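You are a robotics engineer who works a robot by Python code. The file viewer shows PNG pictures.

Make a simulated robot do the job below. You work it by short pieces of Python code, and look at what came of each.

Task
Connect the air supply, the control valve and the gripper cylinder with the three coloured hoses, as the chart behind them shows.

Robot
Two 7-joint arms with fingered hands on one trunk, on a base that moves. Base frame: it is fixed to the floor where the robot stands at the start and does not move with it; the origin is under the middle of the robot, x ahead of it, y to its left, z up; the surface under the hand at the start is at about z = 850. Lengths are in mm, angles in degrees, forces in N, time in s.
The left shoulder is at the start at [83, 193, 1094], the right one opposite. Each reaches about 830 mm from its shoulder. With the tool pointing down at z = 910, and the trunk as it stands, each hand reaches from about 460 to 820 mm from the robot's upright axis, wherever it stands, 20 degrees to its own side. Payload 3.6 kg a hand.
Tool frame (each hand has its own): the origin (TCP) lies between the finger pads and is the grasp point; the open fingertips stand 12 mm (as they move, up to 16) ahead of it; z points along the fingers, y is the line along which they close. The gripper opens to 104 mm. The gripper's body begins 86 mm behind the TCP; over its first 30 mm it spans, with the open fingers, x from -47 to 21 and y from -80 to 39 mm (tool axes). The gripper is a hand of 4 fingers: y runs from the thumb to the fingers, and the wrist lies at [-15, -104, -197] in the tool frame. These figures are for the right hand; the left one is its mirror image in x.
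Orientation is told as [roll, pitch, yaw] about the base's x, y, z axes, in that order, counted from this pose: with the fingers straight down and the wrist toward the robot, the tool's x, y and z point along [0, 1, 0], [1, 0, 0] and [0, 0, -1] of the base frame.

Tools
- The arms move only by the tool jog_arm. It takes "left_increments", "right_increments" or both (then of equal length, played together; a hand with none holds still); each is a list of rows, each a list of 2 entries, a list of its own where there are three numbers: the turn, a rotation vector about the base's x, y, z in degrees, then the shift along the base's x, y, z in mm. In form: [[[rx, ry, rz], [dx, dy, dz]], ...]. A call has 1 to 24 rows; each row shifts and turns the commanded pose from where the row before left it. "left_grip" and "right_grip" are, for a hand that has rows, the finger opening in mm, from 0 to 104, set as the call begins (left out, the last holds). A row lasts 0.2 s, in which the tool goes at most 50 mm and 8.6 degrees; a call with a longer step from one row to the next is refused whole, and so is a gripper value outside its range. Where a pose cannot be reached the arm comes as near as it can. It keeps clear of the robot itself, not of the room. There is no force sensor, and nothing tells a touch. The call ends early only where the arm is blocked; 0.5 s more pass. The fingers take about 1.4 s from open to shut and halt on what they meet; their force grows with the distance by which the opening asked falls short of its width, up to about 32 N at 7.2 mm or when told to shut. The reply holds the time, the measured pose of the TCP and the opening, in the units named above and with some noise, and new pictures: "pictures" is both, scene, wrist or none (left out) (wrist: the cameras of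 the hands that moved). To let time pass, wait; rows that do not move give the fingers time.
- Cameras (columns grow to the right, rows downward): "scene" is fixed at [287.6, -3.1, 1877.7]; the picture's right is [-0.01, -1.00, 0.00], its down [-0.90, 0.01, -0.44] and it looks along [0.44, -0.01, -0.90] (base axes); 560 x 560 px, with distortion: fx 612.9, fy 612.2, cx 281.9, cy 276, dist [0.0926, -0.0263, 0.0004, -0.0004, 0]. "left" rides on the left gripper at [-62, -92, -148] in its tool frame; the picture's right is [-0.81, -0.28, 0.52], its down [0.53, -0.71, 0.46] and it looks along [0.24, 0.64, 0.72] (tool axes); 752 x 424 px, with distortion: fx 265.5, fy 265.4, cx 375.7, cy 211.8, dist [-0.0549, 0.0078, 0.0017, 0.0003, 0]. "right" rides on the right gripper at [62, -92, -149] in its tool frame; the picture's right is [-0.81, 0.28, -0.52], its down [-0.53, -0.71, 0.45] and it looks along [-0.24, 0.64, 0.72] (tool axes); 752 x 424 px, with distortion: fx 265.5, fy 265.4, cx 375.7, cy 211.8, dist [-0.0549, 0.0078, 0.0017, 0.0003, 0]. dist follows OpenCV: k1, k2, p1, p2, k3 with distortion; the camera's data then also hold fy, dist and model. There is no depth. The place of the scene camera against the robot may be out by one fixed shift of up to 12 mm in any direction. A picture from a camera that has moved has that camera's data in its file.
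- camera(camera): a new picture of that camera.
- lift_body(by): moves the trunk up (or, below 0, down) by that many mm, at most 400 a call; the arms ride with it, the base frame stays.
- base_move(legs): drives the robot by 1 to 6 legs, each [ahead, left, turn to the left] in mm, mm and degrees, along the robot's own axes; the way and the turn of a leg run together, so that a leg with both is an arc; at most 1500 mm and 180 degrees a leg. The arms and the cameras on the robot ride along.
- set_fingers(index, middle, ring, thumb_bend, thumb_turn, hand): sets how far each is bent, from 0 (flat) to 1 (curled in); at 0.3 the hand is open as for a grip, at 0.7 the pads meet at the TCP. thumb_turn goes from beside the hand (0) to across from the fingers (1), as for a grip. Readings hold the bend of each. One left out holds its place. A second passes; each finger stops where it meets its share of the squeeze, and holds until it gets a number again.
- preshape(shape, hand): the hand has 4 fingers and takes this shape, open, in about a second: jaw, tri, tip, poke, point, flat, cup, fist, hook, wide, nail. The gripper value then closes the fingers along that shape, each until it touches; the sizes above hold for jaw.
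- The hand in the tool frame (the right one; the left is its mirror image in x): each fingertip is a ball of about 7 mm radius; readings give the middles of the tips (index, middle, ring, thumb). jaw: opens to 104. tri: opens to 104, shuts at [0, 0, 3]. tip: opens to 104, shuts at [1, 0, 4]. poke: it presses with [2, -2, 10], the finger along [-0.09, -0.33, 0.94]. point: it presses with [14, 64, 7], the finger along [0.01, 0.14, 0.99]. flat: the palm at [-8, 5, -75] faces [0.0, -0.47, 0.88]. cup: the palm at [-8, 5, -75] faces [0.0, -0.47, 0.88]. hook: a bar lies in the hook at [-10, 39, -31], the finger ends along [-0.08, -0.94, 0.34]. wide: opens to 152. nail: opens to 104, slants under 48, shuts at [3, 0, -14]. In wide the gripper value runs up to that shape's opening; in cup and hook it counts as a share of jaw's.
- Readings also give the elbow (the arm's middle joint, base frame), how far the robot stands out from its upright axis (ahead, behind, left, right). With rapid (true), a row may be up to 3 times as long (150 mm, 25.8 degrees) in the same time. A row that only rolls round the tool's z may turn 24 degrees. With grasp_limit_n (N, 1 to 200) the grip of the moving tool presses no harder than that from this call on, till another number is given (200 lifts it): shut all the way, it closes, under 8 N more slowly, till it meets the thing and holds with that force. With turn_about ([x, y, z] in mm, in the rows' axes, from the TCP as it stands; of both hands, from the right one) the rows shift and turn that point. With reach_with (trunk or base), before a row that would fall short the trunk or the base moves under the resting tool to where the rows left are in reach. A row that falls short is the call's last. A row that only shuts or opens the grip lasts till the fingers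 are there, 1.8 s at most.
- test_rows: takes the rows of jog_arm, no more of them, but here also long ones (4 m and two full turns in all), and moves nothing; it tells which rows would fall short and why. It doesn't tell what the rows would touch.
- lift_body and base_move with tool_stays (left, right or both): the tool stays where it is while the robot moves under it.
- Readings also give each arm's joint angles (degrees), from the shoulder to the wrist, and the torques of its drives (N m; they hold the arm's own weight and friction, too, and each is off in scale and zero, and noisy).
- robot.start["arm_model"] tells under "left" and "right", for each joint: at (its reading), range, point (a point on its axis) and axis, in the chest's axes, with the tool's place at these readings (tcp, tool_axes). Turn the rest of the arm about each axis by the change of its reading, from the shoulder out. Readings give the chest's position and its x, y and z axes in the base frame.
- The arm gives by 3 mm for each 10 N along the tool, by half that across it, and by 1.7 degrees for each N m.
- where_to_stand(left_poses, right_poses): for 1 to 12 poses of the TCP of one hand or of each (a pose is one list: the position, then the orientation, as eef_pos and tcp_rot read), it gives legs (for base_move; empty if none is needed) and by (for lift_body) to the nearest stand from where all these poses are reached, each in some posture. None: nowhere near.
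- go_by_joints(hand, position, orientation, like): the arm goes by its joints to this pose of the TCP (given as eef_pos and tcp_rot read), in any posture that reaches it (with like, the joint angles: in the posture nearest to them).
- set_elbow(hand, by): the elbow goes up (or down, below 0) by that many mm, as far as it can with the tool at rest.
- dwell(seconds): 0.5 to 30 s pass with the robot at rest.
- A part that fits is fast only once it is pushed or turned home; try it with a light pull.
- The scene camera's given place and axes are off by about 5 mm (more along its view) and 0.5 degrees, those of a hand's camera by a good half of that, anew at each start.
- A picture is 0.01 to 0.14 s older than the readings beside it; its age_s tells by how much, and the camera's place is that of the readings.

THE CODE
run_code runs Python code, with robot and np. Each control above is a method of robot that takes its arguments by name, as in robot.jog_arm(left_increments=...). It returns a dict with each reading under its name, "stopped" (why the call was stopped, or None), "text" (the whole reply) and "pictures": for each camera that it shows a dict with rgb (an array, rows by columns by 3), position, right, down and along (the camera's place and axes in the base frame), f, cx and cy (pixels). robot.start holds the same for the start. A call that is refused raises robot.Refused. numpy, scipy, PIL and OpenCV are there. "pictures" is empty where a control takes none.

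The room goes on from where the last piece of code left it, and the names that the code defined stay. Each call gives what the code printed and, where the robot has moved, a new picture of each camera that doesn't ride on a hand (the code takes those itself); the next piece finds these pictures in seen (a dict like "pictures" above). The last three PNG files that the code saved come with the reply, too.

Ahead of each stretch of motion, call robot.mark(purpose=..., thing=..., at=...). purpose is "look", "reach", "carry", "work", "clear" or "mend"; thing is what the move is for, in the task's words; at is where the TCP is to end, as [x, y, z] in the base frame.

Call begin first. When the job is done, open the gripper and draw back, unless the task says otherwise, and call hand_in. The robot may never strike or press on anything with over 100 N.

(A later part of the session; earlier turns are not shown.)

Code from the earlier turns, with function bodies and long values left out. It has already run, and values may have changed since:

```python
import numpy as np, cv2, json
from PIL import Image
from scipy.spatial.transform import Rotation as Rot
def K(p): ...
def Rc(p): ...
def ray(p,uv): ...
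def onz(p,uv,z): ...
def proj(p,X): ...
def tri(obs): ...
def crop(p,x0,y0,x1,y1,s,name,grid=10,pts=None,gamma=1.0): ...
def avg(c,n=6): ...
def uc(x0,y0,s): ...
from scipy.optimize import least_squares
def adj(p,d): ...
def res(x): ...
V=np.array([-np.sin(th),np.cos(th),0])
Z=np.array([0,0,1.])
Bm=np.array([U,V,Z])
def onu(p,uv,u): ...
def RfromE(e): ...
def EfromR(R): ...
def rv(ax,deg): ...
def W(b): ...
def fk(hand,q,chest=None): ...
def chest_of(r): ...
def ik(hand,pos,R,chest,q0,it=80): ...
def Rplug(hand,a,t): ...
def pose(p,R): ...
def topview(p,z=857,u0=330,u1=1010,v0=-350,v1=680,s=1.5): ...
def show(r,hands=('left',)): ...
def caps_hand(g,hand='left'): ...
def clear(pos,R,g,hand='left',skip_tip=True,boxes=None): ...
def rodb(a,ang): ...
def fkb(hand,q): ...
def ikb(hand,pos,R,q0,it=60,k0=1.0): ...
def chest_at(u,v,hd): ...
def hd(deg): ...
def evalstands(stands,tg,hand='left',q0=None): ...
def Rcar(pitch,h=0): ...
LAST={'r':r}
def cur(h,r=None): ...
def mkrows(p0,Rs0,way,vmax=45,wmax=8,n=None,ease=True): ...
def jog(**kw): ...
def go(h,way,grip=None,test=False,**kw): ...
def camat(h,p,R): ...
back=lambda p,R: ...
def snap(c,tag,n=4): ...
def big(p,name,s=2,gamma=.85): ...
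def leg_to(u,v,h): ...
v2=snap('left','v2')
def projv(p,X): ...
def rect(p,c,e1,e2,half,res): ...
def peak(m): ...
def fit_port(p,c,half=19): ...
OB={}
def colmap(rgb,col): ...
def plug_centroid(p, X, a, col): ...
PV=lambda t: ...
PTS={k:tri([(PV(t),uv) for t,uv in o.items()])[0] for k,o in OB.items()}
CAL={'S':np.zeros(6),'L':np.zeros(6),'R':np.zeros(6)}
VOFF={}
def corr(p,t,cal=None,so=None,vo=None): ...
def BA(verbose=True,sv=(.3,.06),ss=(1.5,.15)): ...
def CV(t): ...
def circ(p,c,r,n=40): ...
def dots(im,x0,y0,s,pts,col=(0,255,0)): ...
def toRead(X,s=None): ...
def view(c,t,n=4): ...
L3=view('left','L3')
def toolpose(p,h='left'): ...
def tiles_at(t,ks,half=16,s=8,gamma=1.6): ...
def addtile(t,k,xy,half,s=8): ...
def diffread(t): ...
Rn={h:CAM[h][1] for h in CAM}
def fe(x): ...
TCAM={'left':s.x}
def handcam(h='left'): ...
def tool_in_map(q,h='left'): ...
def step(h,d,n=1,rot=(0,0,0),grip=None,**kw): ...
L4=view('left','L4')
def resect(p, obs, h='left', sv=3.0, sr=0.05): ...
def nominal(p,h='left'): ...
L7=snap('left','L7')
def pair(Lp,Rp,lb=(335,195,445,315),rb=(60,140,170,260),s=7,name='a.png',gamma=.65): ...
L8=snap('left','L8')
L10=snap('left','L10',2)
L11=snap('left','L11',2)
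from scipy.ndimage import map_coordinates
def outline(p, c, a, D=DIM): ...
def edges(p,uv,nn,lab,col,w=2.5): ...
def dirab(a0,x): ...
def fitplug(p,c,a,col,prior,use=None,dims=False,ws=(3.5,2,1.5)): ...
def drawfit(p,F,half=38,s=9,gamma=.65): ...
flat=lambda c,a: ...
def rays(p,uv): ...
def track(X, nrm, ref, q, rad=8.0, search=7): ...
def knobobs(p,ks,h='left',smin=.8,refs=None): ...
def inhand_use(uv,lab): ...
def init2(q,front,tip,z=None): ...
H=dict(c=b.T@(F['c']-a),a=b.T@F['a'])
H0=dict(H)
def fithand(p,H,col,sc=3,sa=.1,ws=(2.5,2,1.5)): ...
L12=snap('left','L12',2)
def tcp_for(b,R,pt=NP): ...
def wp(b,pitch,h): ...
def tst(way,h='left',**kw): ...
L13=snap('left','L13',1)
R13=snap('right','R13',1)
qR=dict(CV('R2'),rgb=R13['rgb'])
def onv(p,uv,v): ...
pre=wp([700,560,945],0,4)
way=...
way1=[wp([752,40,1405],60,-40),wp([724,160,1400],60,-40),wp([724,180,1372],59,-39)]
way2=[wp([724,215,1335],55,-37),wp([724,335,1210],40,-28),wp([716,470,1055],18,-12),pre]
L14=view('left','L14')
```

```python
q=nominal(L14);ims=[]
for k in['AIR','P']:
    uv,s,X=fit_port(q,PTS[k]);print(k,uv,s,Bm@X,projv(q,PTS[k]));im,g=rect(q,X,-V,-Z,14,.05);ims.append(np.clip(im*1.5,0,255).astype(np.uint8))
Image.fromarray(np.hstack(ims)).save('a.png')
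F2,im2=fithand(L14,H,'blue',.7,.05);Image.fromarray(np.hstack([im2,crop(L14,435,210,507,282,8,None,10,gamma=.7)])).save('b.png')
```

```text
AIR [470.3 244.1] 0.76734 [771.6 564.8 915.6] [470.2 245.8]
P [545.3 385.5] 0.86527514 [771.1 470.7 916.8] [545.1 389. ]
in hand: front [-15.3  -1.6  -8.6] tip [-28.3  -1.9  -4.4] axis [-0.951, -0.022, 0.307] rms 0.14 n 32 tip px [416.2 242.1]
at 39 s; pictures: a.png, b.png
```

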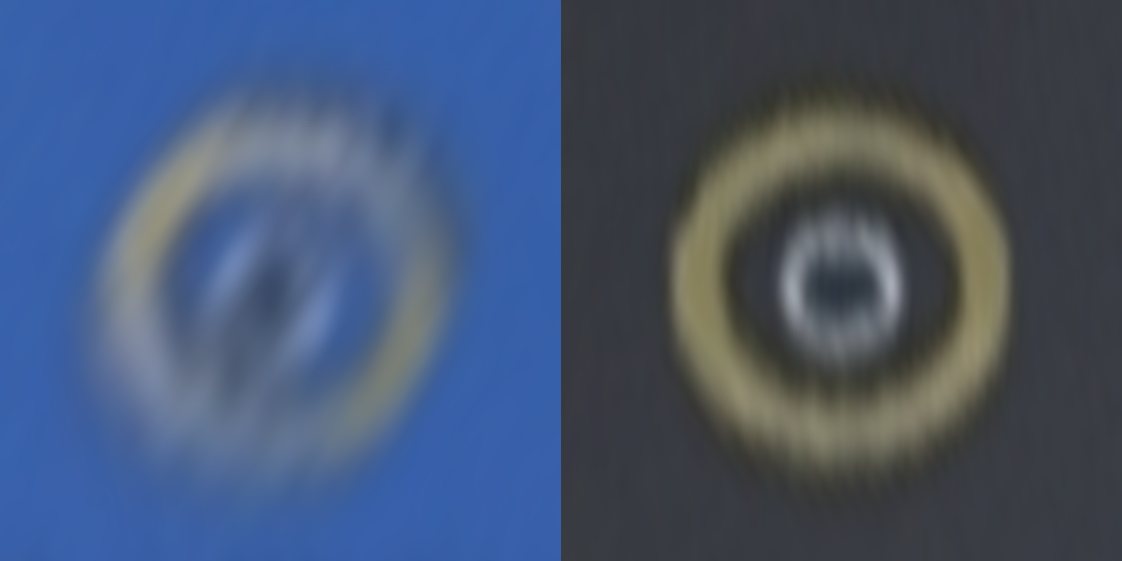

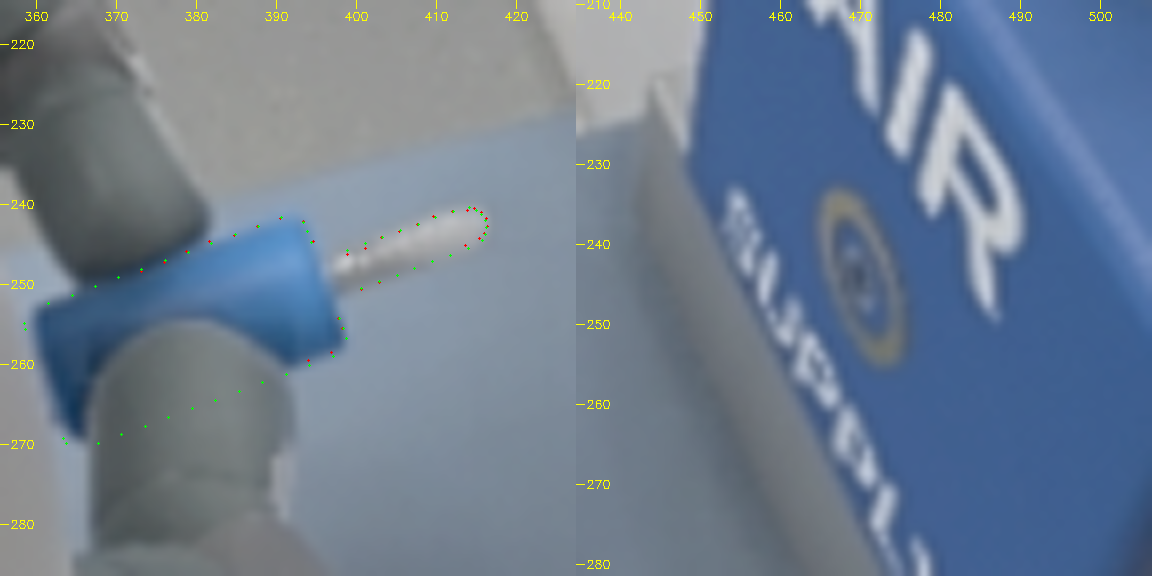

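```python
def testfit(p,front,tip,use,col='blue',name=''):
    q=nominal(p) if 'vo' not in p else p
    F0=fitplug(q,*init2(q,front,tip),col,flat,use=use,ws=(2.5,2,1.5));m0=F0['c']-F0['a']*12;d=m0-q['position'];d/=np.linalg.norm(d)
    F=fitplug(q,F0['c'],F0['a'],col,lambda c,a:[((c-a*12-m0)@d)/.3],use=use,ws=(1.5,1.5))
    print(name,'tip depth error %.2f'%((F['tip']-F0['tip'])@d),'rms %.2f %.2f'%(F0['rms'],F['rms']),F['n'])
def use_r(uv,lab): return ~((lab=='b-')|(lab=='b+'))|(uv[:,0]>391)|(uv[:,1]<uv[lab=='p+',1].mean()+6)
testfit(v2,(446,341),(459,337),None,name='L2');testfit(L3,(425,323.5),(443.5,318),None,name='L3')
testfit(L7,(394.5,251),(413.7,245.3),use_r,name='L7');testfit(L7,(394.5,251),(413.7,245.3),inhand_use,name='L7 no rear')
testfit(L4,(401.5,260.5),(419.5,255.7),inhand_use,name='L4');testfit(L8,(396,254),(416,249),inhand_use,name='L8');testfit(L8,(396,254),(416,249),use_r,name='L8 r')
testfit(L10,(395.3,250.6),(416,245.6),inhand_use,name='L10');testfit(L11,(395.3,250.6),(416,245.6),inhand_use,name='L11')
Image.fromarray(np.hstack([crop(x,352,232,424,278,10,None,10,gamma=.8) for x in(L11,L12)])).save('a.png')
Image.fromarray(np.hstack([crop(x,352,232,424,278,10,None,10,gamma=.8) for x in(L13,L14)])).save('b.png')
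```

```text
L2 tip depth error -0.41 rms 0.12 0.13 53
L3 tip depth error 1.60 rms 0.09 0.08 53
L7 tip depth error 0.10 rms 0.08 0.08 42
L7 no rear tip depth error 0.09 rms 0.07 0.07 38
L4 tip depth error 0.64 rms 0.11 0.11 41
L8 tip depth error 0.37 rms 0.10 0.11 39
L8 r tip depth error -0.83 rms 0.14 0.13 44
L10 tip depth error 0.46 rms 0.12 0.12 39
L11 tip depth error -1.74 rms 0.12 0.14 27
at 39 s; pictures: a.png, b.png
```

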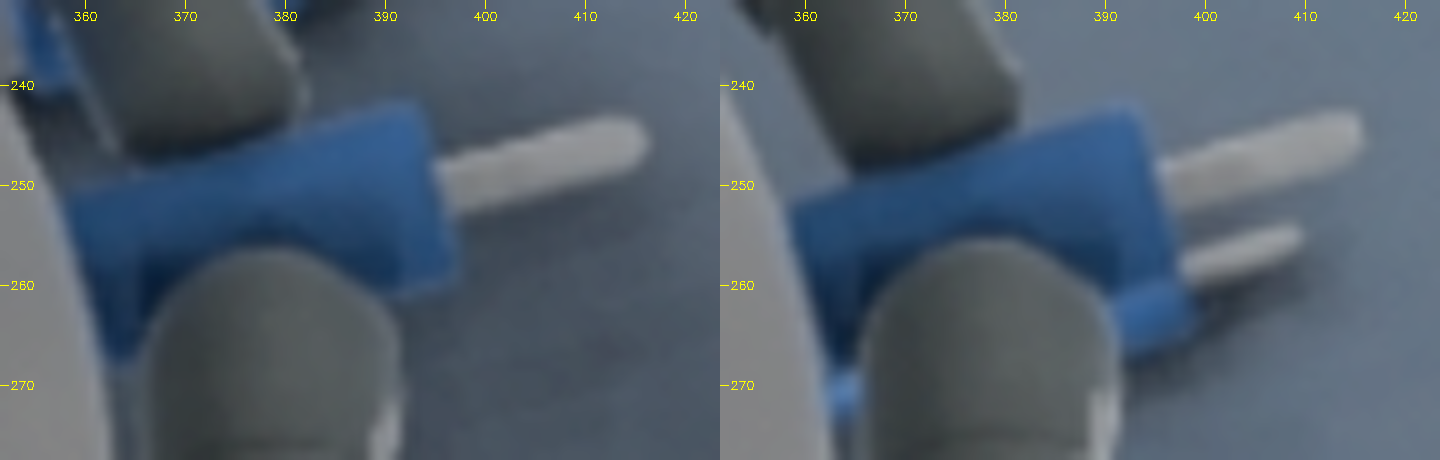

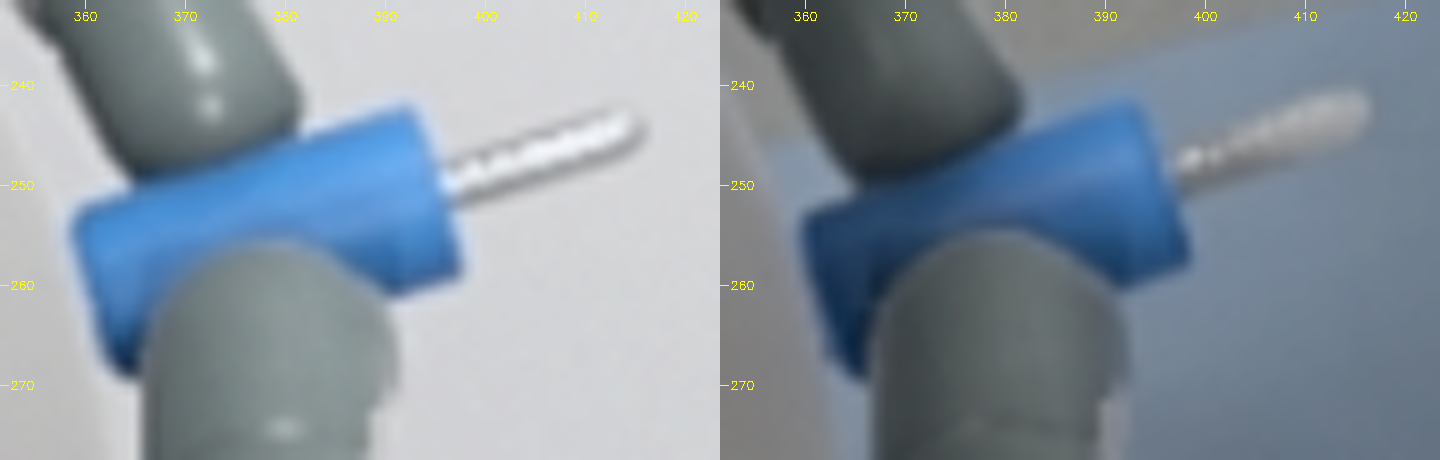

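```python
for k in['AIR','P']:OB[k]['L14']=fit_port(nominal(L14),PTS[k])[0]
BA(verbose=False,sv=(2,.06),ss=(.1,.1));print(VOFF['L14'])
pk=['AIR','P','R','A','B','OPEN','CLOSE'];pb=np.array([Bm@PTS[k] for k in pk]);print(np.round(pb,2).tolist());print(np.round(-np.diff(pb[:,1]),2).tolist())
cu=np.polyfit(pb[:,1],pb[:,0],1);cz=np.polyfit(pb[:,1],pb[:,2],1);print(np.degrees(cu[0]),np.degrees(cz[0]))
def use_hand(uv,lab):
    lower=uv[:,1]>np.interp(uv[:,0],[350,430],[uv[lab=='r',1].mean(),uv[lab=='t',1].mean()-2])
    return ~(((lab=='b-')|(lab=='b+'))&lower&(uv[:,0]<392.5))&~((lab=='r')&(lower|(uv[:,0]<358.5)))&(uv[:,0]>358.5)
def hold(p,H,col,mid_y=None,yaw=-2.,syaw=1.5,ws=(2.5,2,1.5)):
    hc=dict(handcam(),rgb=p['rgb']);m0=H['c']-12*H['a'];my=m0[1] if mid_y is None else mid_y
    def pr(c,a):
        m=c-12*a;return [(m[1]-my)/.3,(m[2]-m0[2])/.7,(m[0]-m0[0])/2,(np.degrees(np.arcsin(a[1]))-yaw)/syaw]
    F=fitplug(hc,H['c'],H['a'],col,pr,use=use_hand,ws=ws)
    print('in hand: mid',F['c']-12*F['a'],'tip',F['tip'],'tilt %.1f yaw %.1f'%(np.degrees(np.arctan2(F['a'][2],-F['a'][0])),np.degrees(np.arcsin(F['a'][1]))),'rms %.2f n %d'%(F['rms'],F['n']),'tip px',projv(hc,F['tip']));return F,drawfit(hc,F,36,8)
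for x in(L11,L12,L13):hold(x,H0,'blue')
F,im=hold(L14,F2,'blue',-1.1);hold(L14,F2,'blue',-1.1,syaw=20);Image.fromarray(im).save('a.png')
```

```text
[-0.5 -0.4 -0.2  0.   0.  -0. ]
[[771.67, 565.09, 913.84], [771.51, 470.14, 913.84], [771.55, 430.28, 913.8], [771.16, 390.19, 914.02], [771.06, 350.24, 913.89], [770.62, 265.09, 914.12], [770.63, 175.23, 913.96]]
[94.95, 39.86, 40.09, 39.95, 85.15, 89.85]
0.18039797569925226 -0.032655969321438806
in hand: mid [ -3.6  -1.2 -13.5] tip [-27.1  -3.1  -3.4] tilt 23.3 yaw -4.3 rms 0.14 n 39 tip px [416.  245.1]
in hand: mid [ -3.4  -1.3 -13. ] tip [-27.   -2.4  -3.2] tilt 22.6 yaw -2.5 rms 0.15 n 38 tip px [415.6 244.4]
in hand: mid [ -3.1  -1.1 -12.2] tip [-26.7  -1.9  -2.3] tilt 22.9 yaw -1.7 rms 0.11 n 37 tip px [415.5 244.6]
in hand: mid [ -3.8  -1.3 -12.2] tip [-28.4  -2.1  -4.8] tilt 16.6 yaw -1.9 rms 0.16 n 38 tip px [416.1 242.1]
in hand: mid [ -3.8  -1.3 -12.2] tip [-28.4  -2.1  -4.8] tilt 16.7 yaw -1.8 rms 0.17 n 38 tip px [416.1 242.1]
at 39 s; pictures: a.png
```

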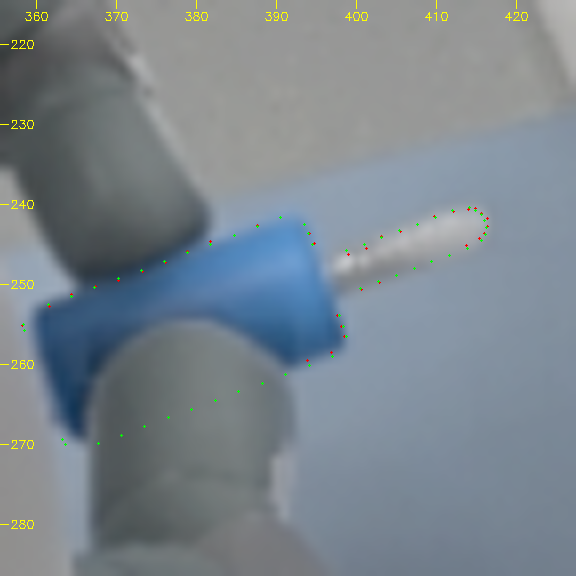

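```python
UF=hd(-.18);VF=np.cross(Z,UF)
vs_=np.array([565.1,470.1,430.1,390.1,350.1,265.1,175.1])
PORT={k:W([np.polyval(cu,v),v,913.92]) for k,v in zip(pk,vs_)}
def Ralign(at,aw):
    # tool orientation that takes the tool-frame axis at to aw, with the closing line level
    y=np.array([0,1.,0]);y=y-at*(y@at);y/=np.linalg.norm(y);yw=np.cross(Z,aw);yw/=np.linalg.norm(yw)
    return np.array([aw,yw,np.cross(aw,yw)]).T@np.array([at,y,np.cross(at,y)])
def delta(q,F,port,standoff,extra=0.,align=True):
    a,b=tool_in_map(q);tipw=a+b@F['tip'];aw=b@F['a']
    print('tip to hole (u,v,z)',np.round(Bm@(PORT[port]-tipw),2).tolist(),'pin heading %.1f pitch %.1f'%(np.degrees(np.arctan2(aw@VF,aw@UF)),np.degrees(np.arcsin(aw[2]))))
    Rt=Ralign(F['a'],rv(VF,-extra)@UF) if align else b
    return PORT[port]-UF*standoff-Rt@F['tip']-a,Rt@b.T
def moveby(d,dR,h='left',**kw):
    p,R=cur(h);return go(h,[(p+d,dR@R)],**kw)
def portview(p,ks,ref=None):
    q=nominal(p);o=[]
    for k in ks:
        uv,s,X=fit_port(q,PORT[k]);o.append((PORT[k],uv));print(k,uv,'score %.2f'%s,end='; ')
    q=resect(p,o,sv=2.);print('err',np.round(q['err'].ravel(),2).tolist(),'vo',q['vo'][:3],'sd',np.round(q['sd'],2).tolist());return q
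q14=portview(L14,['AIR','P']);d,dR=delta(q14,F,'AIR',6,extra=1.);print(Bm@d,Rot.from_matrix(dR).as_rotvec(degrees=True))
robot.mark(purpose='carry',thing='blue hose plug to the AIR port',at=[float(x) for x in cur('left')[0]+d])
r=moveby(d,dR,vmax=15,wmax=3)
L15=snap('left','L15');q15=portview(L15,['AIR','P']);F,im=hold(L15,F,'blue',-1.2);d,dR=delta(q15,F,'AIR',0)
crop(L15,350,195,470,295,10,'a.png',10,gamma=.75);big(L15,'b.png')
```

```text
AIR [470.3 244.1] score 0.76; P [545.3 385.5] score 0.85; err [0.1, -0.06, -0.07, 0.04] vo [-0.5 -0.4 -0.1] sd [0.23, 0.19, 0.35]
tip to hole (u,v,z) [44.55, 6.66, -32.23] pin heading 2.0 pitch 8.3
[ 36.7   7.4 -29.1] [ 1.4  7.2 -2.1]
t 40.2 stopped None base [199.5, -143.4, -14.9] chest [262.0, -164.8, 1104.3]
left pos [862.6, 354.5, 902.0] bench [739.3 568.5 902. ] rot [-17.9, 0.3, 76.7] gap 6.0 bend [0.75, 1.0, 1.0, 0.5, 1.0]
  tips [[-4.4, 8.6, -13.6], [8.4, -2.9, -58.0], [24.9, -3.5, -64.9], [-3.8, -12.0, -15.0]] 
  q [105.4, 81.6, -71.0, 77.2, 49.9, -74.8, 97.8] tau [9.97, 5.13, 7.53, 0.63, -0.77, 0.44, 0.03] elbow [ 383.1  409.3 1083.4]
AIR [425.5 239.2] score 0.53; P [503.7 414.9] score 0.36; err [-0.15, 0.04, 0.09, -0.02] vo [-1.2 -0.9  2.2] sd [0.15, 0.15, 0.26]
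in hand: mid [ -3.8  -1.2 -12. ] tip [-28.3  -1.9  -4.6] tilt 16.7 yaw -1.5 rms 0.13 n 35 tip px [416.1 242. ]
tip to hole (u,v,z) [6.26, 0.32, -1.24] pin heading 0.6 pitch 1.0
at 40 s; pictures: scene, a.png, b.png
```

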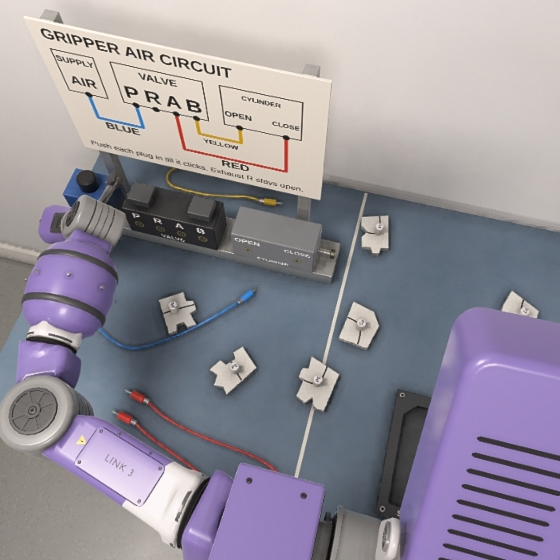

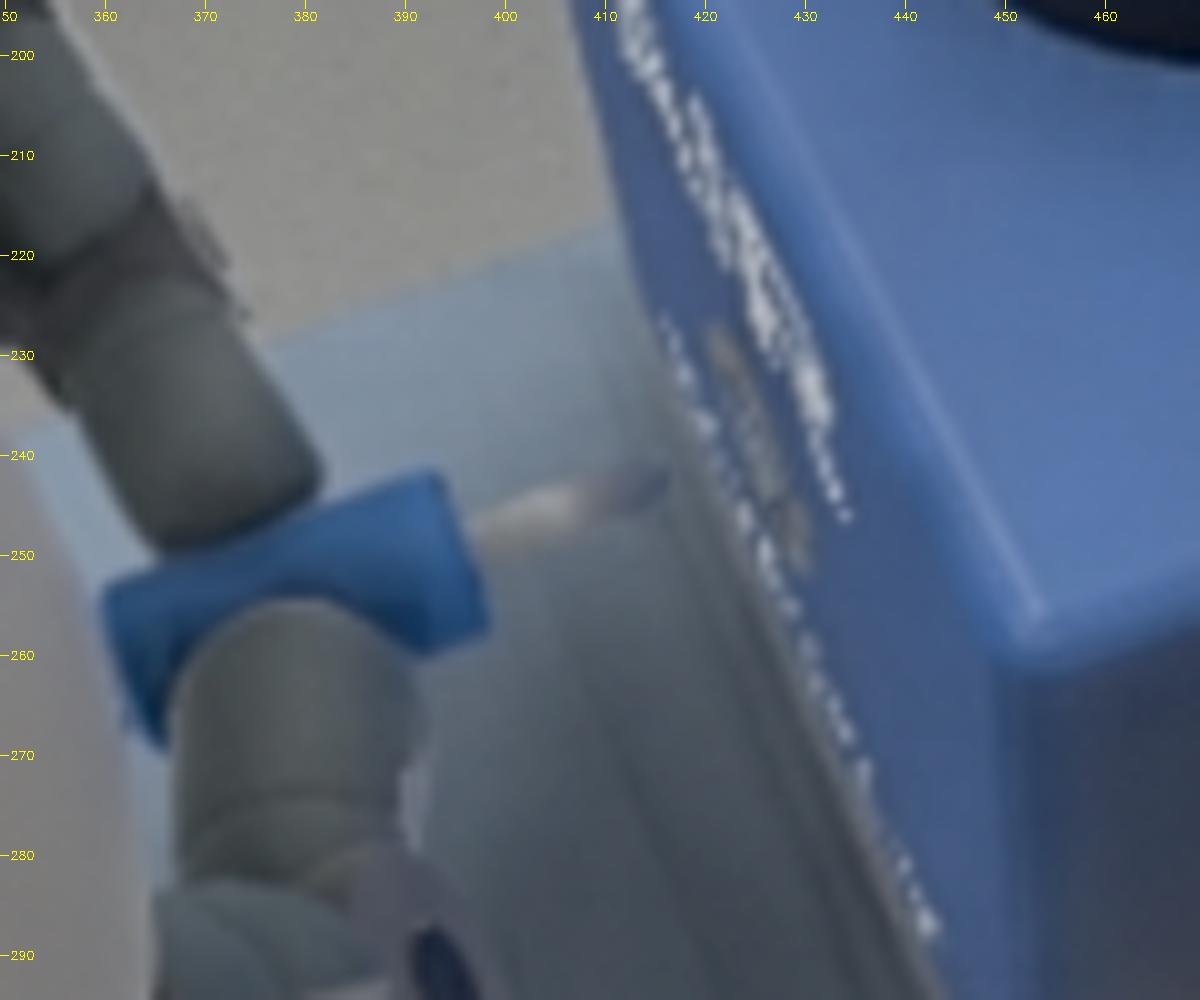

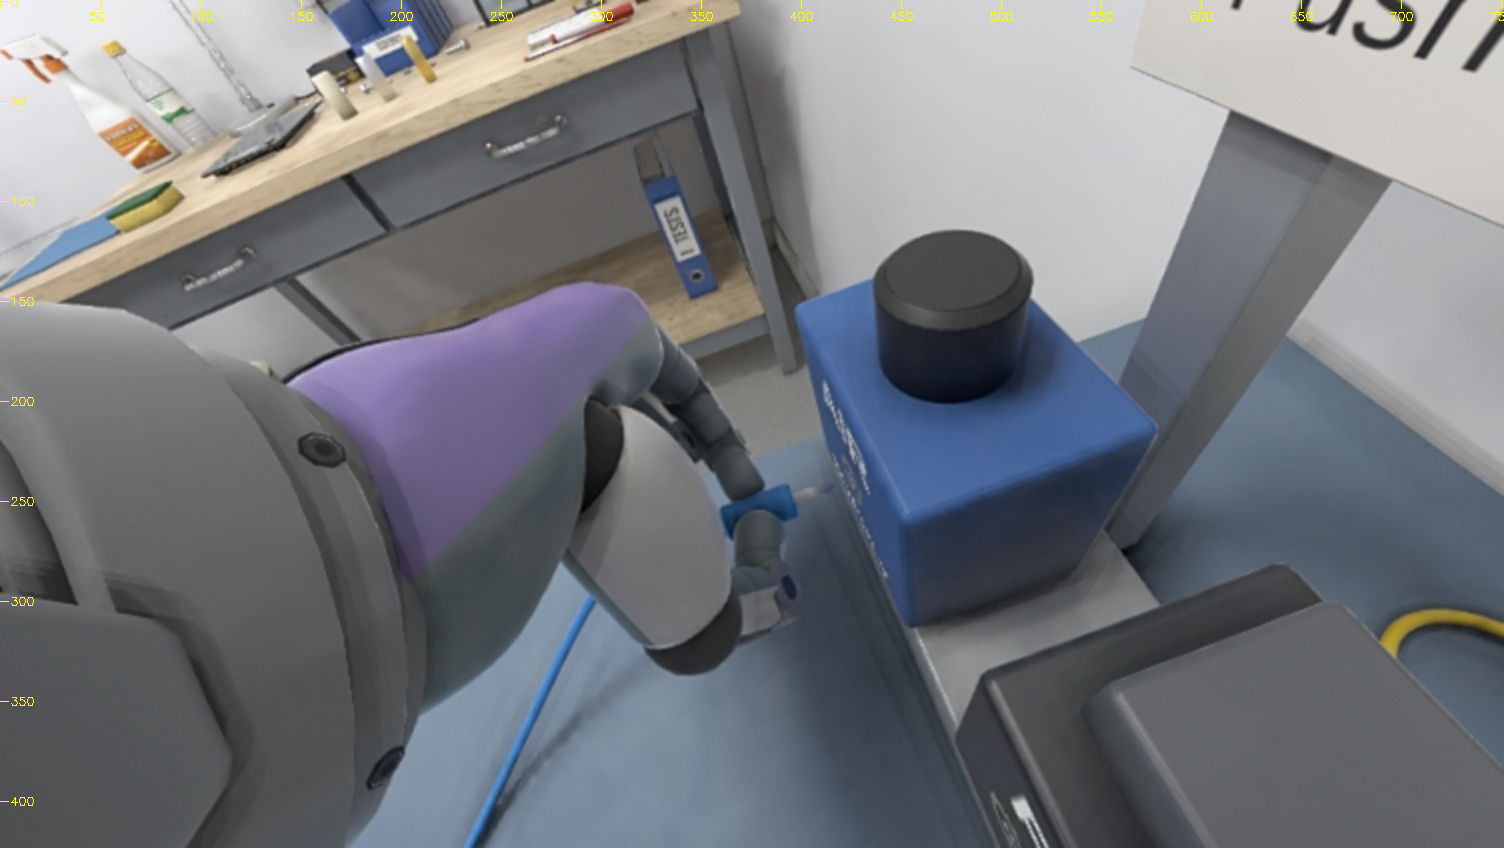

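```python
FACES=dict(air=(527,597,885,958),valve=(330,488,885,958),cyl=(152,290,885,952))
def facepts(q,uv):
    d=rays(q,uv);P0_=PORT['P'];return q['position']+d*(((P0_-q['position'])@UF)/(d@UF))[...,None]
def facealign(p,ref,faces,q0=None,show_=None,excl=None,lift=0.):
    q0=q0 or nominal(p);h,w=p['rgb'].shape[:2];gi=cv2.GaussianBlur(p['rgb'].astype(np.float32).mean(2),(0,0),.6);gr=ref['rgb'].astype(np.float32).mean(2)
    uv=np.stack(np.meshgrid(np.arange(w),np.arange(h)),-1).astype(float);X=facepts(q0,uv);b=X@Bm.T;ur=projv(ref,X);parts=[];sub=4
    front=((X-q0['position'])@Rc(q0)[:,2])>0
    for f in faces:
        v0,v1,z0,z1=FACES[f];m=front&(b[...,1]>v0)&(b[...,1]<v1)&(b[...,2]>z0)&(b[...,2]<z1)&(ur[...,0]>3)&(ur[...,0]<w-4)&(ur[...,1]>3)&(ur[...,1]<h-4)
        if excl is not None:m&=~excl(uv,ur)
        m[-2:]=False
        if m.sum()<60:continue
        ys,xs=np.nonzero(m);x0,x1,y0,y1=xs.min()-4,xs.max()+5,ys.min()-4,ys.max()+5
        g=np.stack(np.meshgrid(x0-.5+(np.arange((x1-x0)*sub)+.5)/sub,y0-.5+(np.arange((y1-y0)*sub)+.5)/sub),-1)
        parts.append((rays(q0,g),ys-y0,xs-x0,gi[ys,xs],(x1-x0,y1-y0)))
    def f(x):
        o=q0['position']+x;r=[]
        for d,ys,xs,I,sz in parts:
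            X=o+d*(((PORT['P']+UF*lift-o)@UF)/(d@UF))[...,None];u=projv(ref,X)
            t=map_coordinates(gr,[u[...,1],u[...,0]],order=1,mode='nearest');t=cv2.GaussianBlur(cv2.resize(t,sz,interpolation=cv2.INTER_AREA),(0,0),.85)[ys,xs]
            A=np.c_[t,np.ones(len(t)),xs,ys];r.append(A@np.linalg.lstsq(A,I,rcond=None)[0]-I)
        return np.concatenate(r)/8
    s=least_squares(f,np.zeros(3),loss='soft_l1',diff_step=None,x_scale=1,jac=lambda x:np.stack([(f(x+e*.1)-f(x-e*.1))/.2 for e in np.eye(3)],1),max_nfev=25)
    q=dict(q0,position=q0['position']+s.x);print('face match: shift',np.round(Bm@s.x,2).tolist(),'rms %.1f'%(8*np.std(s.fun)),'n',len(s.fun),'sd',np.round(3*np.std(s.fun)*np.sqrt(np.diag(np.linalg.inv(s.jac.T@s.jac))),2).tolist());return q
qa=facealign(L15,q14,['air','valve'],q15);delta(qa,F,'AIR',0)
qb=facealign(L15,q14,['air'],q15);delta(qb,F,'AIR',0)
qc_=facealign(L15,q14,['air','valve'],dict(q15,position=q15['position']-Z*2));delta(qc_,F,'AIR',0)
print(Bm@(qa['position']-nominal(L15)['position']),Bm@(q14['position']-nominal(L14)['position']))
a14,_=tool_in_map(q14);a15,_=tool_in_map(qa);print('seen move',Bm@(a15-a14),'read move',Bm@(np.array(L15['r']['left_eef_pos'])-L14['r']['left_eef_pos']))
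```

```text
face match: shift [0.01, 1.13, -1.62] rms 5.2 n 3158 sd [0.03, 0.03, 0.18]
tip to hole (u,v,z) [6.25, -0.8, 0.38] pin heading 0.6 pitch 1.0
face match: shift [0.17, 2.08, -2.92] rms 5.0 n 1672 sd [0.25, 0.47, 0.74]
tip to hole (u,v,z) [6.09, -1.75, 1.68] pin heading 0.6 pitch 1.0
face match: shift [0.01, 1.13, 0.21] rms 6.2 n 3255 sd [0.04, 0.03, 0.22]
tip to hole (u,v,z) [6.25, -0.81, 0.54] pin heading 0.6 pitch 1.0
[-0.9 -0.   0.6] [-0.4 -0.5 -0.1]
seen move [ 36.5   7.9 -29.3] read move [ 36.6   7.4 -28.7]
at 40 s; pictures: none, as the robot has not moved
```

```python
def rows_b(*ds): return [[[0,0,0],[float(x) for x in UF*d[0]+VF*d[1]+Z*d[2]]] for d in ds]
def push(*ds,**kw):
    p0=cur('left')[0];r=jog(left_increments=rows_b(*ds),**kw);print('  asked',np.round(np.sum(ds,0),2).tolist(),'went',np.round(Bm@(cur('left')[0]-p0),2).tolist());return r
robot.mark(purpose='work',thing='blue hose plug into the AIR port',at=[float(x) for x in cur('left')[0]+UF*20])
r=push((2.5,-.8,.45),(2.5,0,0),(2.2,0,0),(2.0,0,0))
L16=snap('left','L16');crop(L16,350,195,470,295,10,'a.png',10,gamma=.75)
```

```text
t 41.4 stopped None base [199.5, -143.3, -14.9] chest [261.5, -164.7, 1104.4]
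left pos [870.1, 351.6, 902.1] bench [747.3 567.7 902.1] rot [-17.7, 0.2, 76.8] gap 5.9 bend [0.75, 1.0, 1.0, 0.5, 1.0]
  tips [[-4.4, 8.6, -13.6], [8.4, -2.9, -58.0], [24.9, -3.5, -64.9], [-2.7, -12.4, -15.2]] 
  q [105.8, 79.9, -70.6, 75.3, 49.2, -75.2, 97.3] tau [10.82, 3.42, 7.98, 1.54, -0.56, 1.27, 0.23] elbow [ 393.1  405.5 1081.6]
  asked [9.2, -0.8, 0.45] went [8.0, -0.83, 0.1]
at 42 s; pictures: scene, a.png
```

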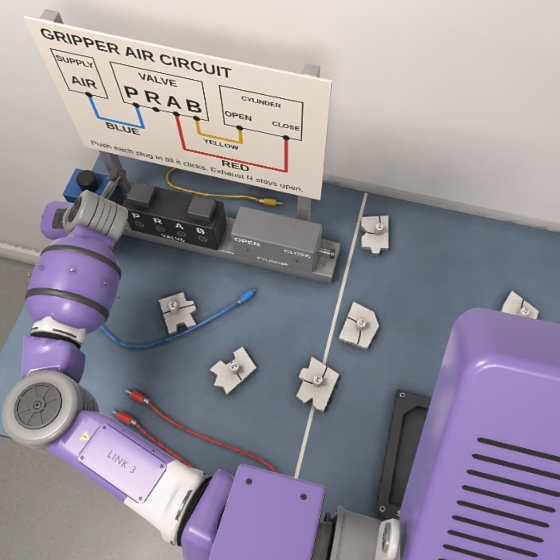

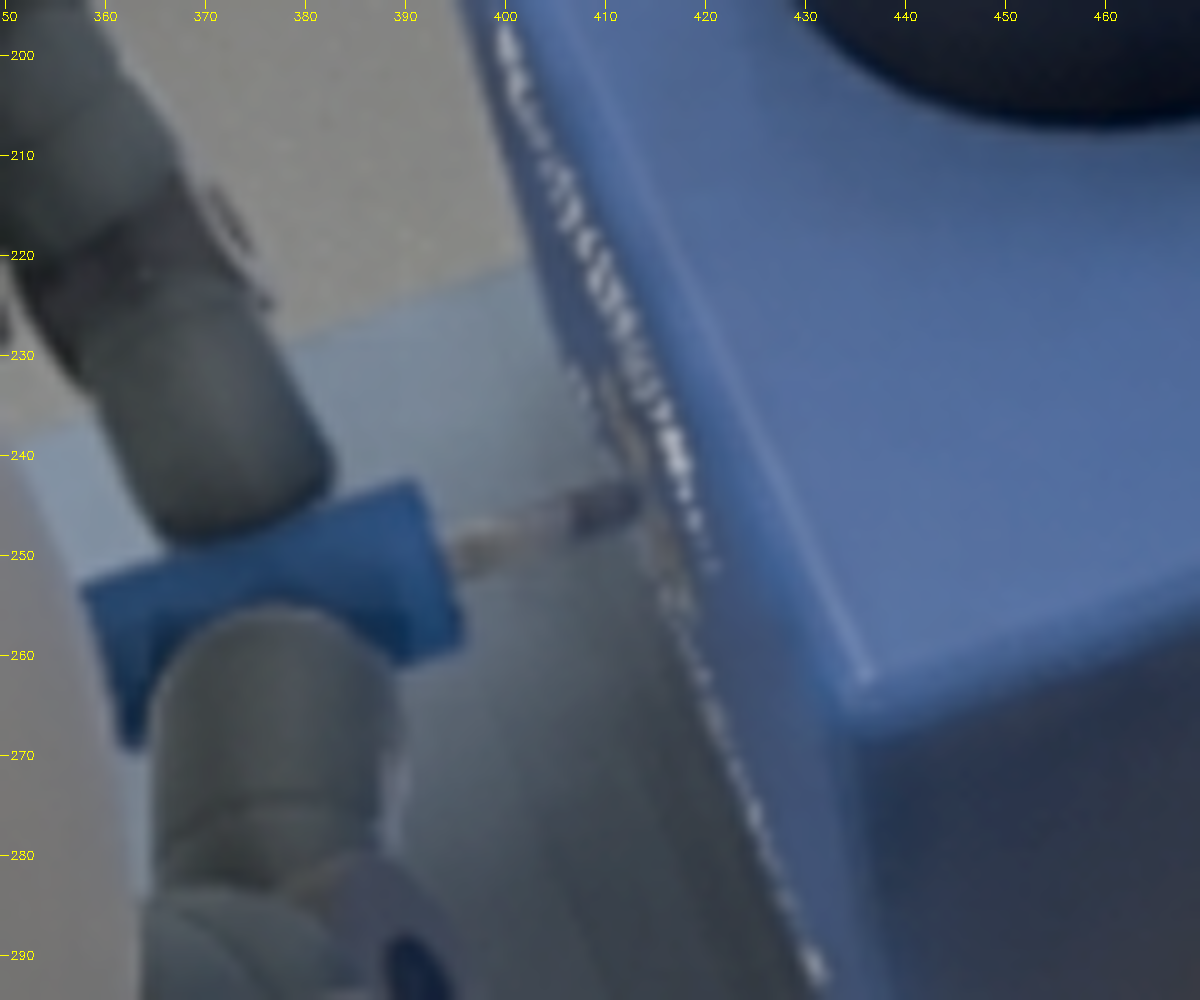

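```python
TCAM['right']=np.array([62,-92,-149.])+Rn['right']@CAL['R'][:3]
hr=handcam('right');rng=np.random.default_rng(1)
def search_obs(target,n=6000,ur=(630,700),vr=(60,200),zr=(965,1030),top=8):
    rN=LAST['r'];cp,cR=chest_of(rN);Rs=Rot.random(n*12,random_state=2).as_matrix();cam=np.c_[rng.uniform(*ur,n*12),rng.uniform(*vr,n*12),rng.uniform(*zr,n*12)]@Bm
    pos=cam-Rs@TCAM['right'];tt=np.einsum('nji,nj->ni',Rs,target-pos);uv=projv(hr,tt);dep=(tt-hr['position'])@hr['along']
    ok=(dep>50)&(uv[:,0]>50)&(uv[:,0]<300)&(uv[:,1]>50)&(uv[:,1]<370);Rs,pos,cam,uv,dep=Rs[ok],pos[ok],cam[ok],uv[ok],dep[ok]
    Pc,Rr=caps_hand(104,'right');Pc=np.vstack([Pc,[[-11,59,4],[-28,60,0],[-28,55,-40]]]);Rr=np.r_[Rr,8,8,10]
    X=(np.einsum('nij,kj->nki',Rs,Pc)+pos[:,None])@Bm.T;ok=((X[...,2]-Rr).min(1)>912)&((X[...,0]+Rr).max(1)<745);Rs,pos,cam,uv,dep=Rs[ok],pos[ok],cam[ok],uv[ok],dep[ok]
    q0=np.array(rN['right_joint angles']);qq,e,mm,pt=ikb('right',(pos-cp)@cR,cR.T@Rs,np.tile(q0,(len(pos),1)),it=60)
    rot=np.degrees(Rot.from_matrix(Rs@cur('right')[1].T).magnitude());sc=np.where((e<2)&(mm>4),-dep-rot*1.2,-1e9);out=[]
    print(len(pos),(sc>-1e8).sum())
    for i in np.argsort(-sc)[:top]:
        print('cam',Bm@cam[i],'tcp',Bm@pos[i],'rpy',EfromR(Rs[i]),'px',uv[i],'depth %d turn %d margin %d'%(dep[i],rot[i],mm[i]),qq[i],'elbow',Bm@(cR@pt[i,3]+cp));out.append((pos[i],Rs[i]))
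    return out
cands=search_obs(PORT['AIR'])
for c in cands[:5]:print(tst([c],'right'))
```

```text
657 97
cam [ 667.7  134.6 1027.6] tcp [ 539.7  267.8 1007.9] rpy [-163.7   66.7  113.3] px [94.  67.6] depth 280 turn 148 margin 14 [ 89.6  -8.3 -68.7  91.2 -85.2  47.1 -31.6] elbow [ 573.  -210.5  934.7]
cam [698.  155.5 995.8] tcp [ 584.2  289.1 1056.8] rpy [-135.9   38.7  135.2] px [54.3 89.7] depth 245 turn 178 margin 9 [ 89.1 -13.4 -65.   78.1 -58.8  42.5 -31.1] elbow [ 566.3 -184.2  938.2]
cam [685.1 148.3 990.3] tcp [ 568.3  284.4 1038.8] rpy [-137.7   43.4  133.4] px [55.  99.4] depth 252 turn 174 margin 11 [ 87.1 -11.7 -66.5  82.7 -65.7  41.5 -29.3] elbow [ 562.9 -193.1  927.5]
cam [ 668.4  180.2 1017.1] tcp [560.6 329.9 994.6] rpy [-128.2   65.   136.2] px [ 97.9 161.8] depth 272 turn 158 margin 5 [ 96.  -17.6 -73.1  79.3 -90.9  42.9 -10.3] elbow [ 574.  -161.5  970.2]
cam [ 632.6  169.7 1005.3] tcp [ 530.5  324.4 1017.7] rpy [-131.4   53.9  130.9] px [ 63.8 137.3] depth 261 turn 169 margin 7 [ 91.8 -15.5 -74.9  88.2 -95.4  33.4   0.6] elbow [ 567.4 -171.8  948.6]
cam [ 641.1  136.2 1019.7] tcp [ 521.4  278.3 1013.8] rpy [-164.5   62.4  109. ] px [98.7 55.3] depth 281 turn 153 margin 14 [ 86.9  -8.8 -71.4  95.4 -92.5  39.5 -24.3] elbow [ 564.  -207.5  922.2]
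cam [ 630.4  145.8 1025.7] tcp [ 680.2  314.1 1086.6] rpy [-67.5 -42.6 125.8] px [201.4 339.2] depth 349 turn 98 margin 6 [ 116.8  -11.6  -84.7   71.6 -154.7  -11.4 -165.6] elbow [ 610.9 -191.1 1064.3]
cam [642.8 184.  985.9] tcp [ 546.4  341.2 1008.2] rpy [-149.2   53.6  113.7] px [117.1  99.5] depth 270 turn 167 margin 5 [ 86.1 -18.  -74.7  81.6 -92.6  27.4 -18.3] elbow [ 547.8 -159.3  927.2]
(20, 'every row is in reach')
(24, 'every row is in reach')
(23, 'every row is in reach')
(21, 'every row is in reach')
(23, 'every row is in reach')
at 42 s; pictures: scene
```

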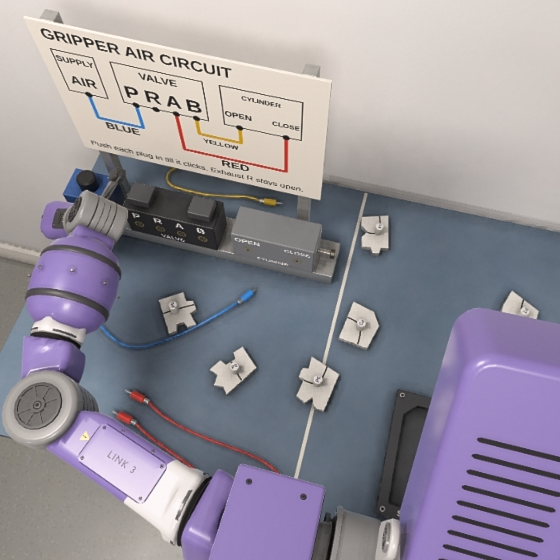

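```python
robot.mark(purpose='mend',thing='blue hose plug into the AIR port',at=[float(x) for x in cur('left')[0]-UF*6])
r=push((-3.5,0,0),(-2,-1.0,2.4))
L17=snap('left','L17')
q17=facealign(L17,q14,['air','valve'],dict(nominal(L17),position=nominal(L17)['position']+W([-.9,0,.6])))
F,im=hold(L17,F,'blue',-1.2);delta(q17,F,'AIR',0)
Image.fromarray(np.vstack([np.hstack([crop(x,352,222,430,282,9,None,10,gamma=.7) for x in y]) for y in[(L11,L15),(L16,L17)]])).save('a.png')
```

```text
t 42.5 stopped None base [199.6, -143.4, -14.9] chest [262.0, -164.8, 1104.3]
left pos [866.7, 352.0, 902.8] bench [743.9 567.2 902.8] rot [-17.8, 0.3, 76.7] gap 5.1 bend [0.75, 1.0, 1.0, 0.5, 1.0]
  tips [[-4.0, 9.3, -12.3], [8.4, -2.9, -58.0], [24.8, -4.5, -65.0], [-5.2, -12.0, -15.5]] 
  q [105.5, 81.0, -70.5, 76.9, 49.5, -75.4, 97.8] tau [9.61, 4.83, 7.31, 0.03, -0.68, 0.42, 0.0] elbow [ 386.5  406.6 1080.7]
  asked [-5.5, -1.0, 2.4] went [-3.39, -0.51, 0.7]
face match: shift [0.61, 0.26, -1.89] rms 8.9 n 2615 sd [0.07, 0.06, 0.51]
in hand: mid [ -3.   -1.1 -11. ] tip [-27.4   0.9  -3.2] tilt 17.7 yaw 4.6 rms 0.23 n 32 tip px [414.2 240.1]
tip to hole (u,v,z) [3.52, -1.89, 0.98] pin heading 6.8 pitch 0.2
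at 42 s; pictures: scene, a.png
```

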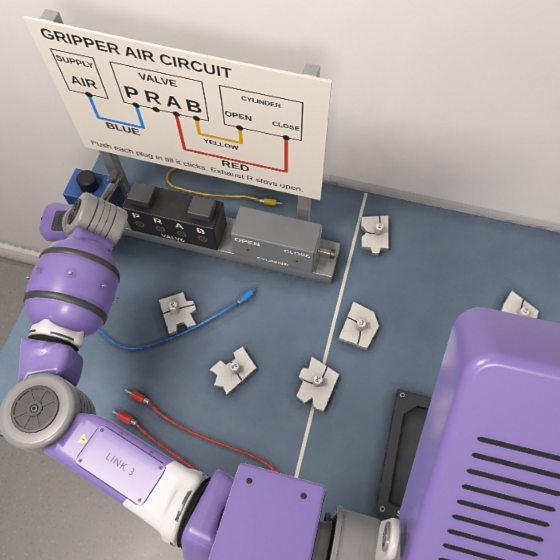

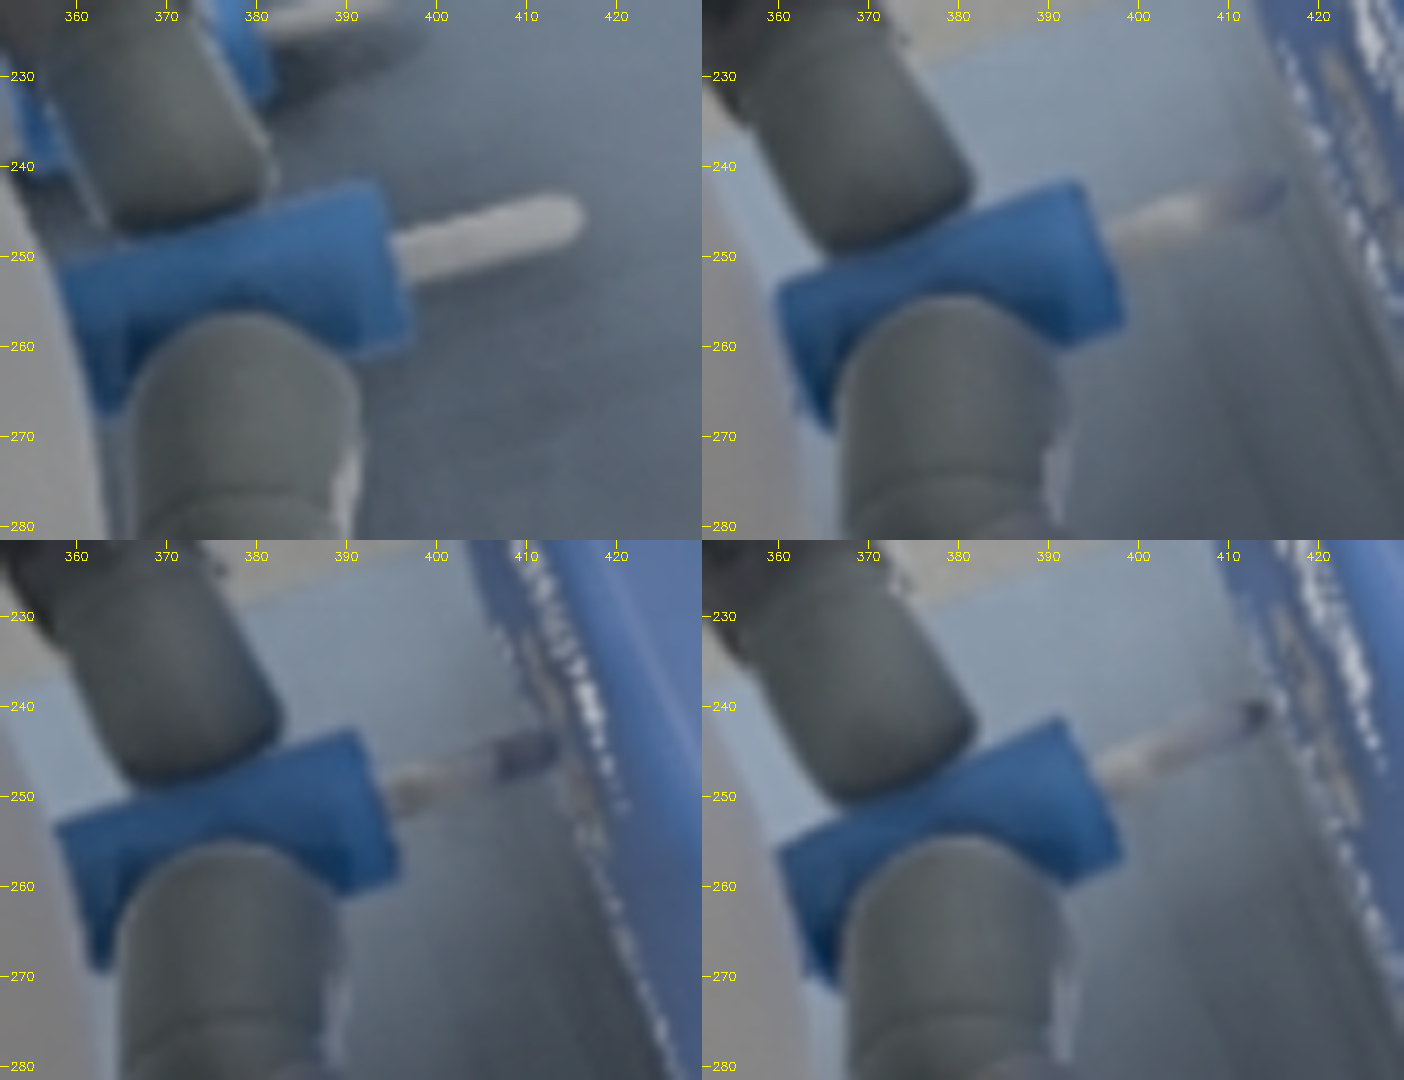

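```python
def search_obs(targets,n=150000,ur=(640,730),vr=(-80,110),zr=(950,1030),vmax=140,top=8,wrot=1.0,zel=985):
    rN=LAST['r'];cp,cR=chest_of(rN);Rs=Rot.random(n,random_state=3).as_matrix();cam=np.c_[rng.uniform(*ur,n),rng.uniform(*vr,n),rng.uniform(*zr,n)]@Bm
    pos=cam-Rs@TCAM['right'];ok=np.ones(n,bool)
    for tg_ in targets[::-1]:
        tt=np.einsum('nji,nj->ni',Rs,tg_-pos);uv=projv(hr,tt);dep=(tt-hr['position'])@hr['along'];ok&=(dep>50)&(uv[:,0]>35)&(uv[:,0]<300)&(uv[:,1]>35)&(uv[:,1]<390)
    Rs,pos,cam,uv,dep=Rs[ok],pos[ok],cam[ok],uv[ok],dep[ok]
    Pc,Rr=caps_hand(104,'right');Pc=np.vstack([Pc,[[-11,59,4],[-28,60,0],[-28,55,-40]]]);Rr=np.r_[Rr,8,8,10]
    X=(np.einsum('nij,kj->nki',Rs,Pc)+pos[:,None])@Bm.T;ok=((X[...,2]-Rr).min(1)>905)&((X[...,0]+Rr).max(1)<950)&((X[...,1]+Rr).max(1)<vmax)&~((X[...,0]+Rr>755)&(X[...,1]+Rr>95)).any(1);Rs,pos,cam,uv,dep=Rs[ok],pos[ok],cam[ok],uv[ok],dep[ok]
    q0=np.array(rN['right_joint angles']);qq,e,mm,pt=ikb('right',(pos-cp)@cR,cR.T@Rs,np.tile(q0,(len(pos),1)),it=60)
    rot=np.degrees(Rot.from_matrix(Rs@cur('right')[1].T).magnitude());sc=np.where((e<2)&(mm>3)&((pt[:,3]@cR.T+cp)[:,2]>zel),-dep-rot*wrot,-1e9);out=[]
    print(len(pos),(sc>-1e8).sum())
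    for i in np.argsort(-sc)[:top]:
        print('cam',Bm@cam[i],'tcp',Bm@pos[i],'rpy',EfromR(Rs[i]),'px',uv[i],'depth %d turn %d margin %d'%(dep[i],rot[i],mm[i]),qq[i],'elbow',Bm@(cR@pt[i,3]+cp));out.append((pos[i],Rs[i]))
    return out
cands=search_obs([PORT['AIR'],PORT['P']])
for c in cands[:5]:print(tst([c],'right'))
```

```text
355 15
cam [ 724.   -60.4 1004.4] tcp [879.2  40.1 986.4] rpy [ -7.3 -51.1  43.5] px [116.5 106.4] depth 422 turn 46 margin 18 [ 100.6   22.7  -69.7   88.9 -145.2   14.2 -151.2] elbow [ 593.1 -377.5  989.1]
cam [ 697.7  -53.5 1006.6] tcp [847.1  45.4 957.4] rpy [ -4.3 -41.3  42.3] px [174.7  86.2] depth 460 turn 41 margin 22 [ 104.2   23.9  -75.    94.1 -140.    23.5 -149.7] elbow [ 596.6 -383.1 1005.2]
cam [728.5 -79.  969.3] tcp [ 792.    54.4 1082.1] rpy [-92.5 -59.1 143.9] px [ 89.6 287.3] depth 417 turn 98 margin 6 [ 101.9   22.7  -75.9   81.9 -151.7  -42.2 -165.5] elbow [ 594.8 -376.6  992.9]
cam [ 713.4  -71.1 1009.6] tcp [ 836.    66.5 1033.6] rpy [ 60.9 -63.3  -0.2] px [154.  345.6] depth 451 turn 71 margin 27 [ 102.7   22.   -81.1   82.8 -118.1  -23.  -145. ] elbow [ 596.4 -372.6  993.8]
cam [691.5 -75.  985.7] tcp [847.   26.7 986.9] rpy [-39.2 -40.9  68.1] px [208.9  51.7] depth 479 turn 57 margin 7 [ 102.2   27.5  -73.1  101.2 -156.9   21.9 -159.4] elbow [ 587.4 -401.5  999. ]
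cam [710.6 -71.  982.9] tcp [859.3  39.2 966.1] rpy [-25.  -43.7  61.5] px [202.9  75.8] depth 486 turn 53 margin 16 [ 108.1   25.8  -81.4   92.2 -147.4   12.  -153.5] elbow [ 598.1 -392.3 1022.4]
cam [ 661.4  -57.  1022.8] tcp [ 735.7   92.7 1104. ] rpy [-69.  -61.1 124.4] px [154.  312.5] depth 462 turn 90 margin 11 [ 105.3   24.4  -74.7   99.2 -149.5  -18.6 -160.6] elbow [ 597.5 -385.5 1010.9]
cam [692.9 -73.8 979.8] tcp [839.4  38.2 956.7] rpy [-27.9 -39.2  64.7] px [238.1  72.7] depth 514 turn 54 margin 15 [ 110.4   27.2  -84.6   96.8 -148.2   15.4 -153.7] elbow [ 597.7 -399.3 1032.7]
(13, 'every row is in reach')
(13, 'every row is in reach')
(14, 'every row is in reach')
(13, 'every row is in reach')
(13, 'every row is in reach')
at 42 s; pictures: scene
```

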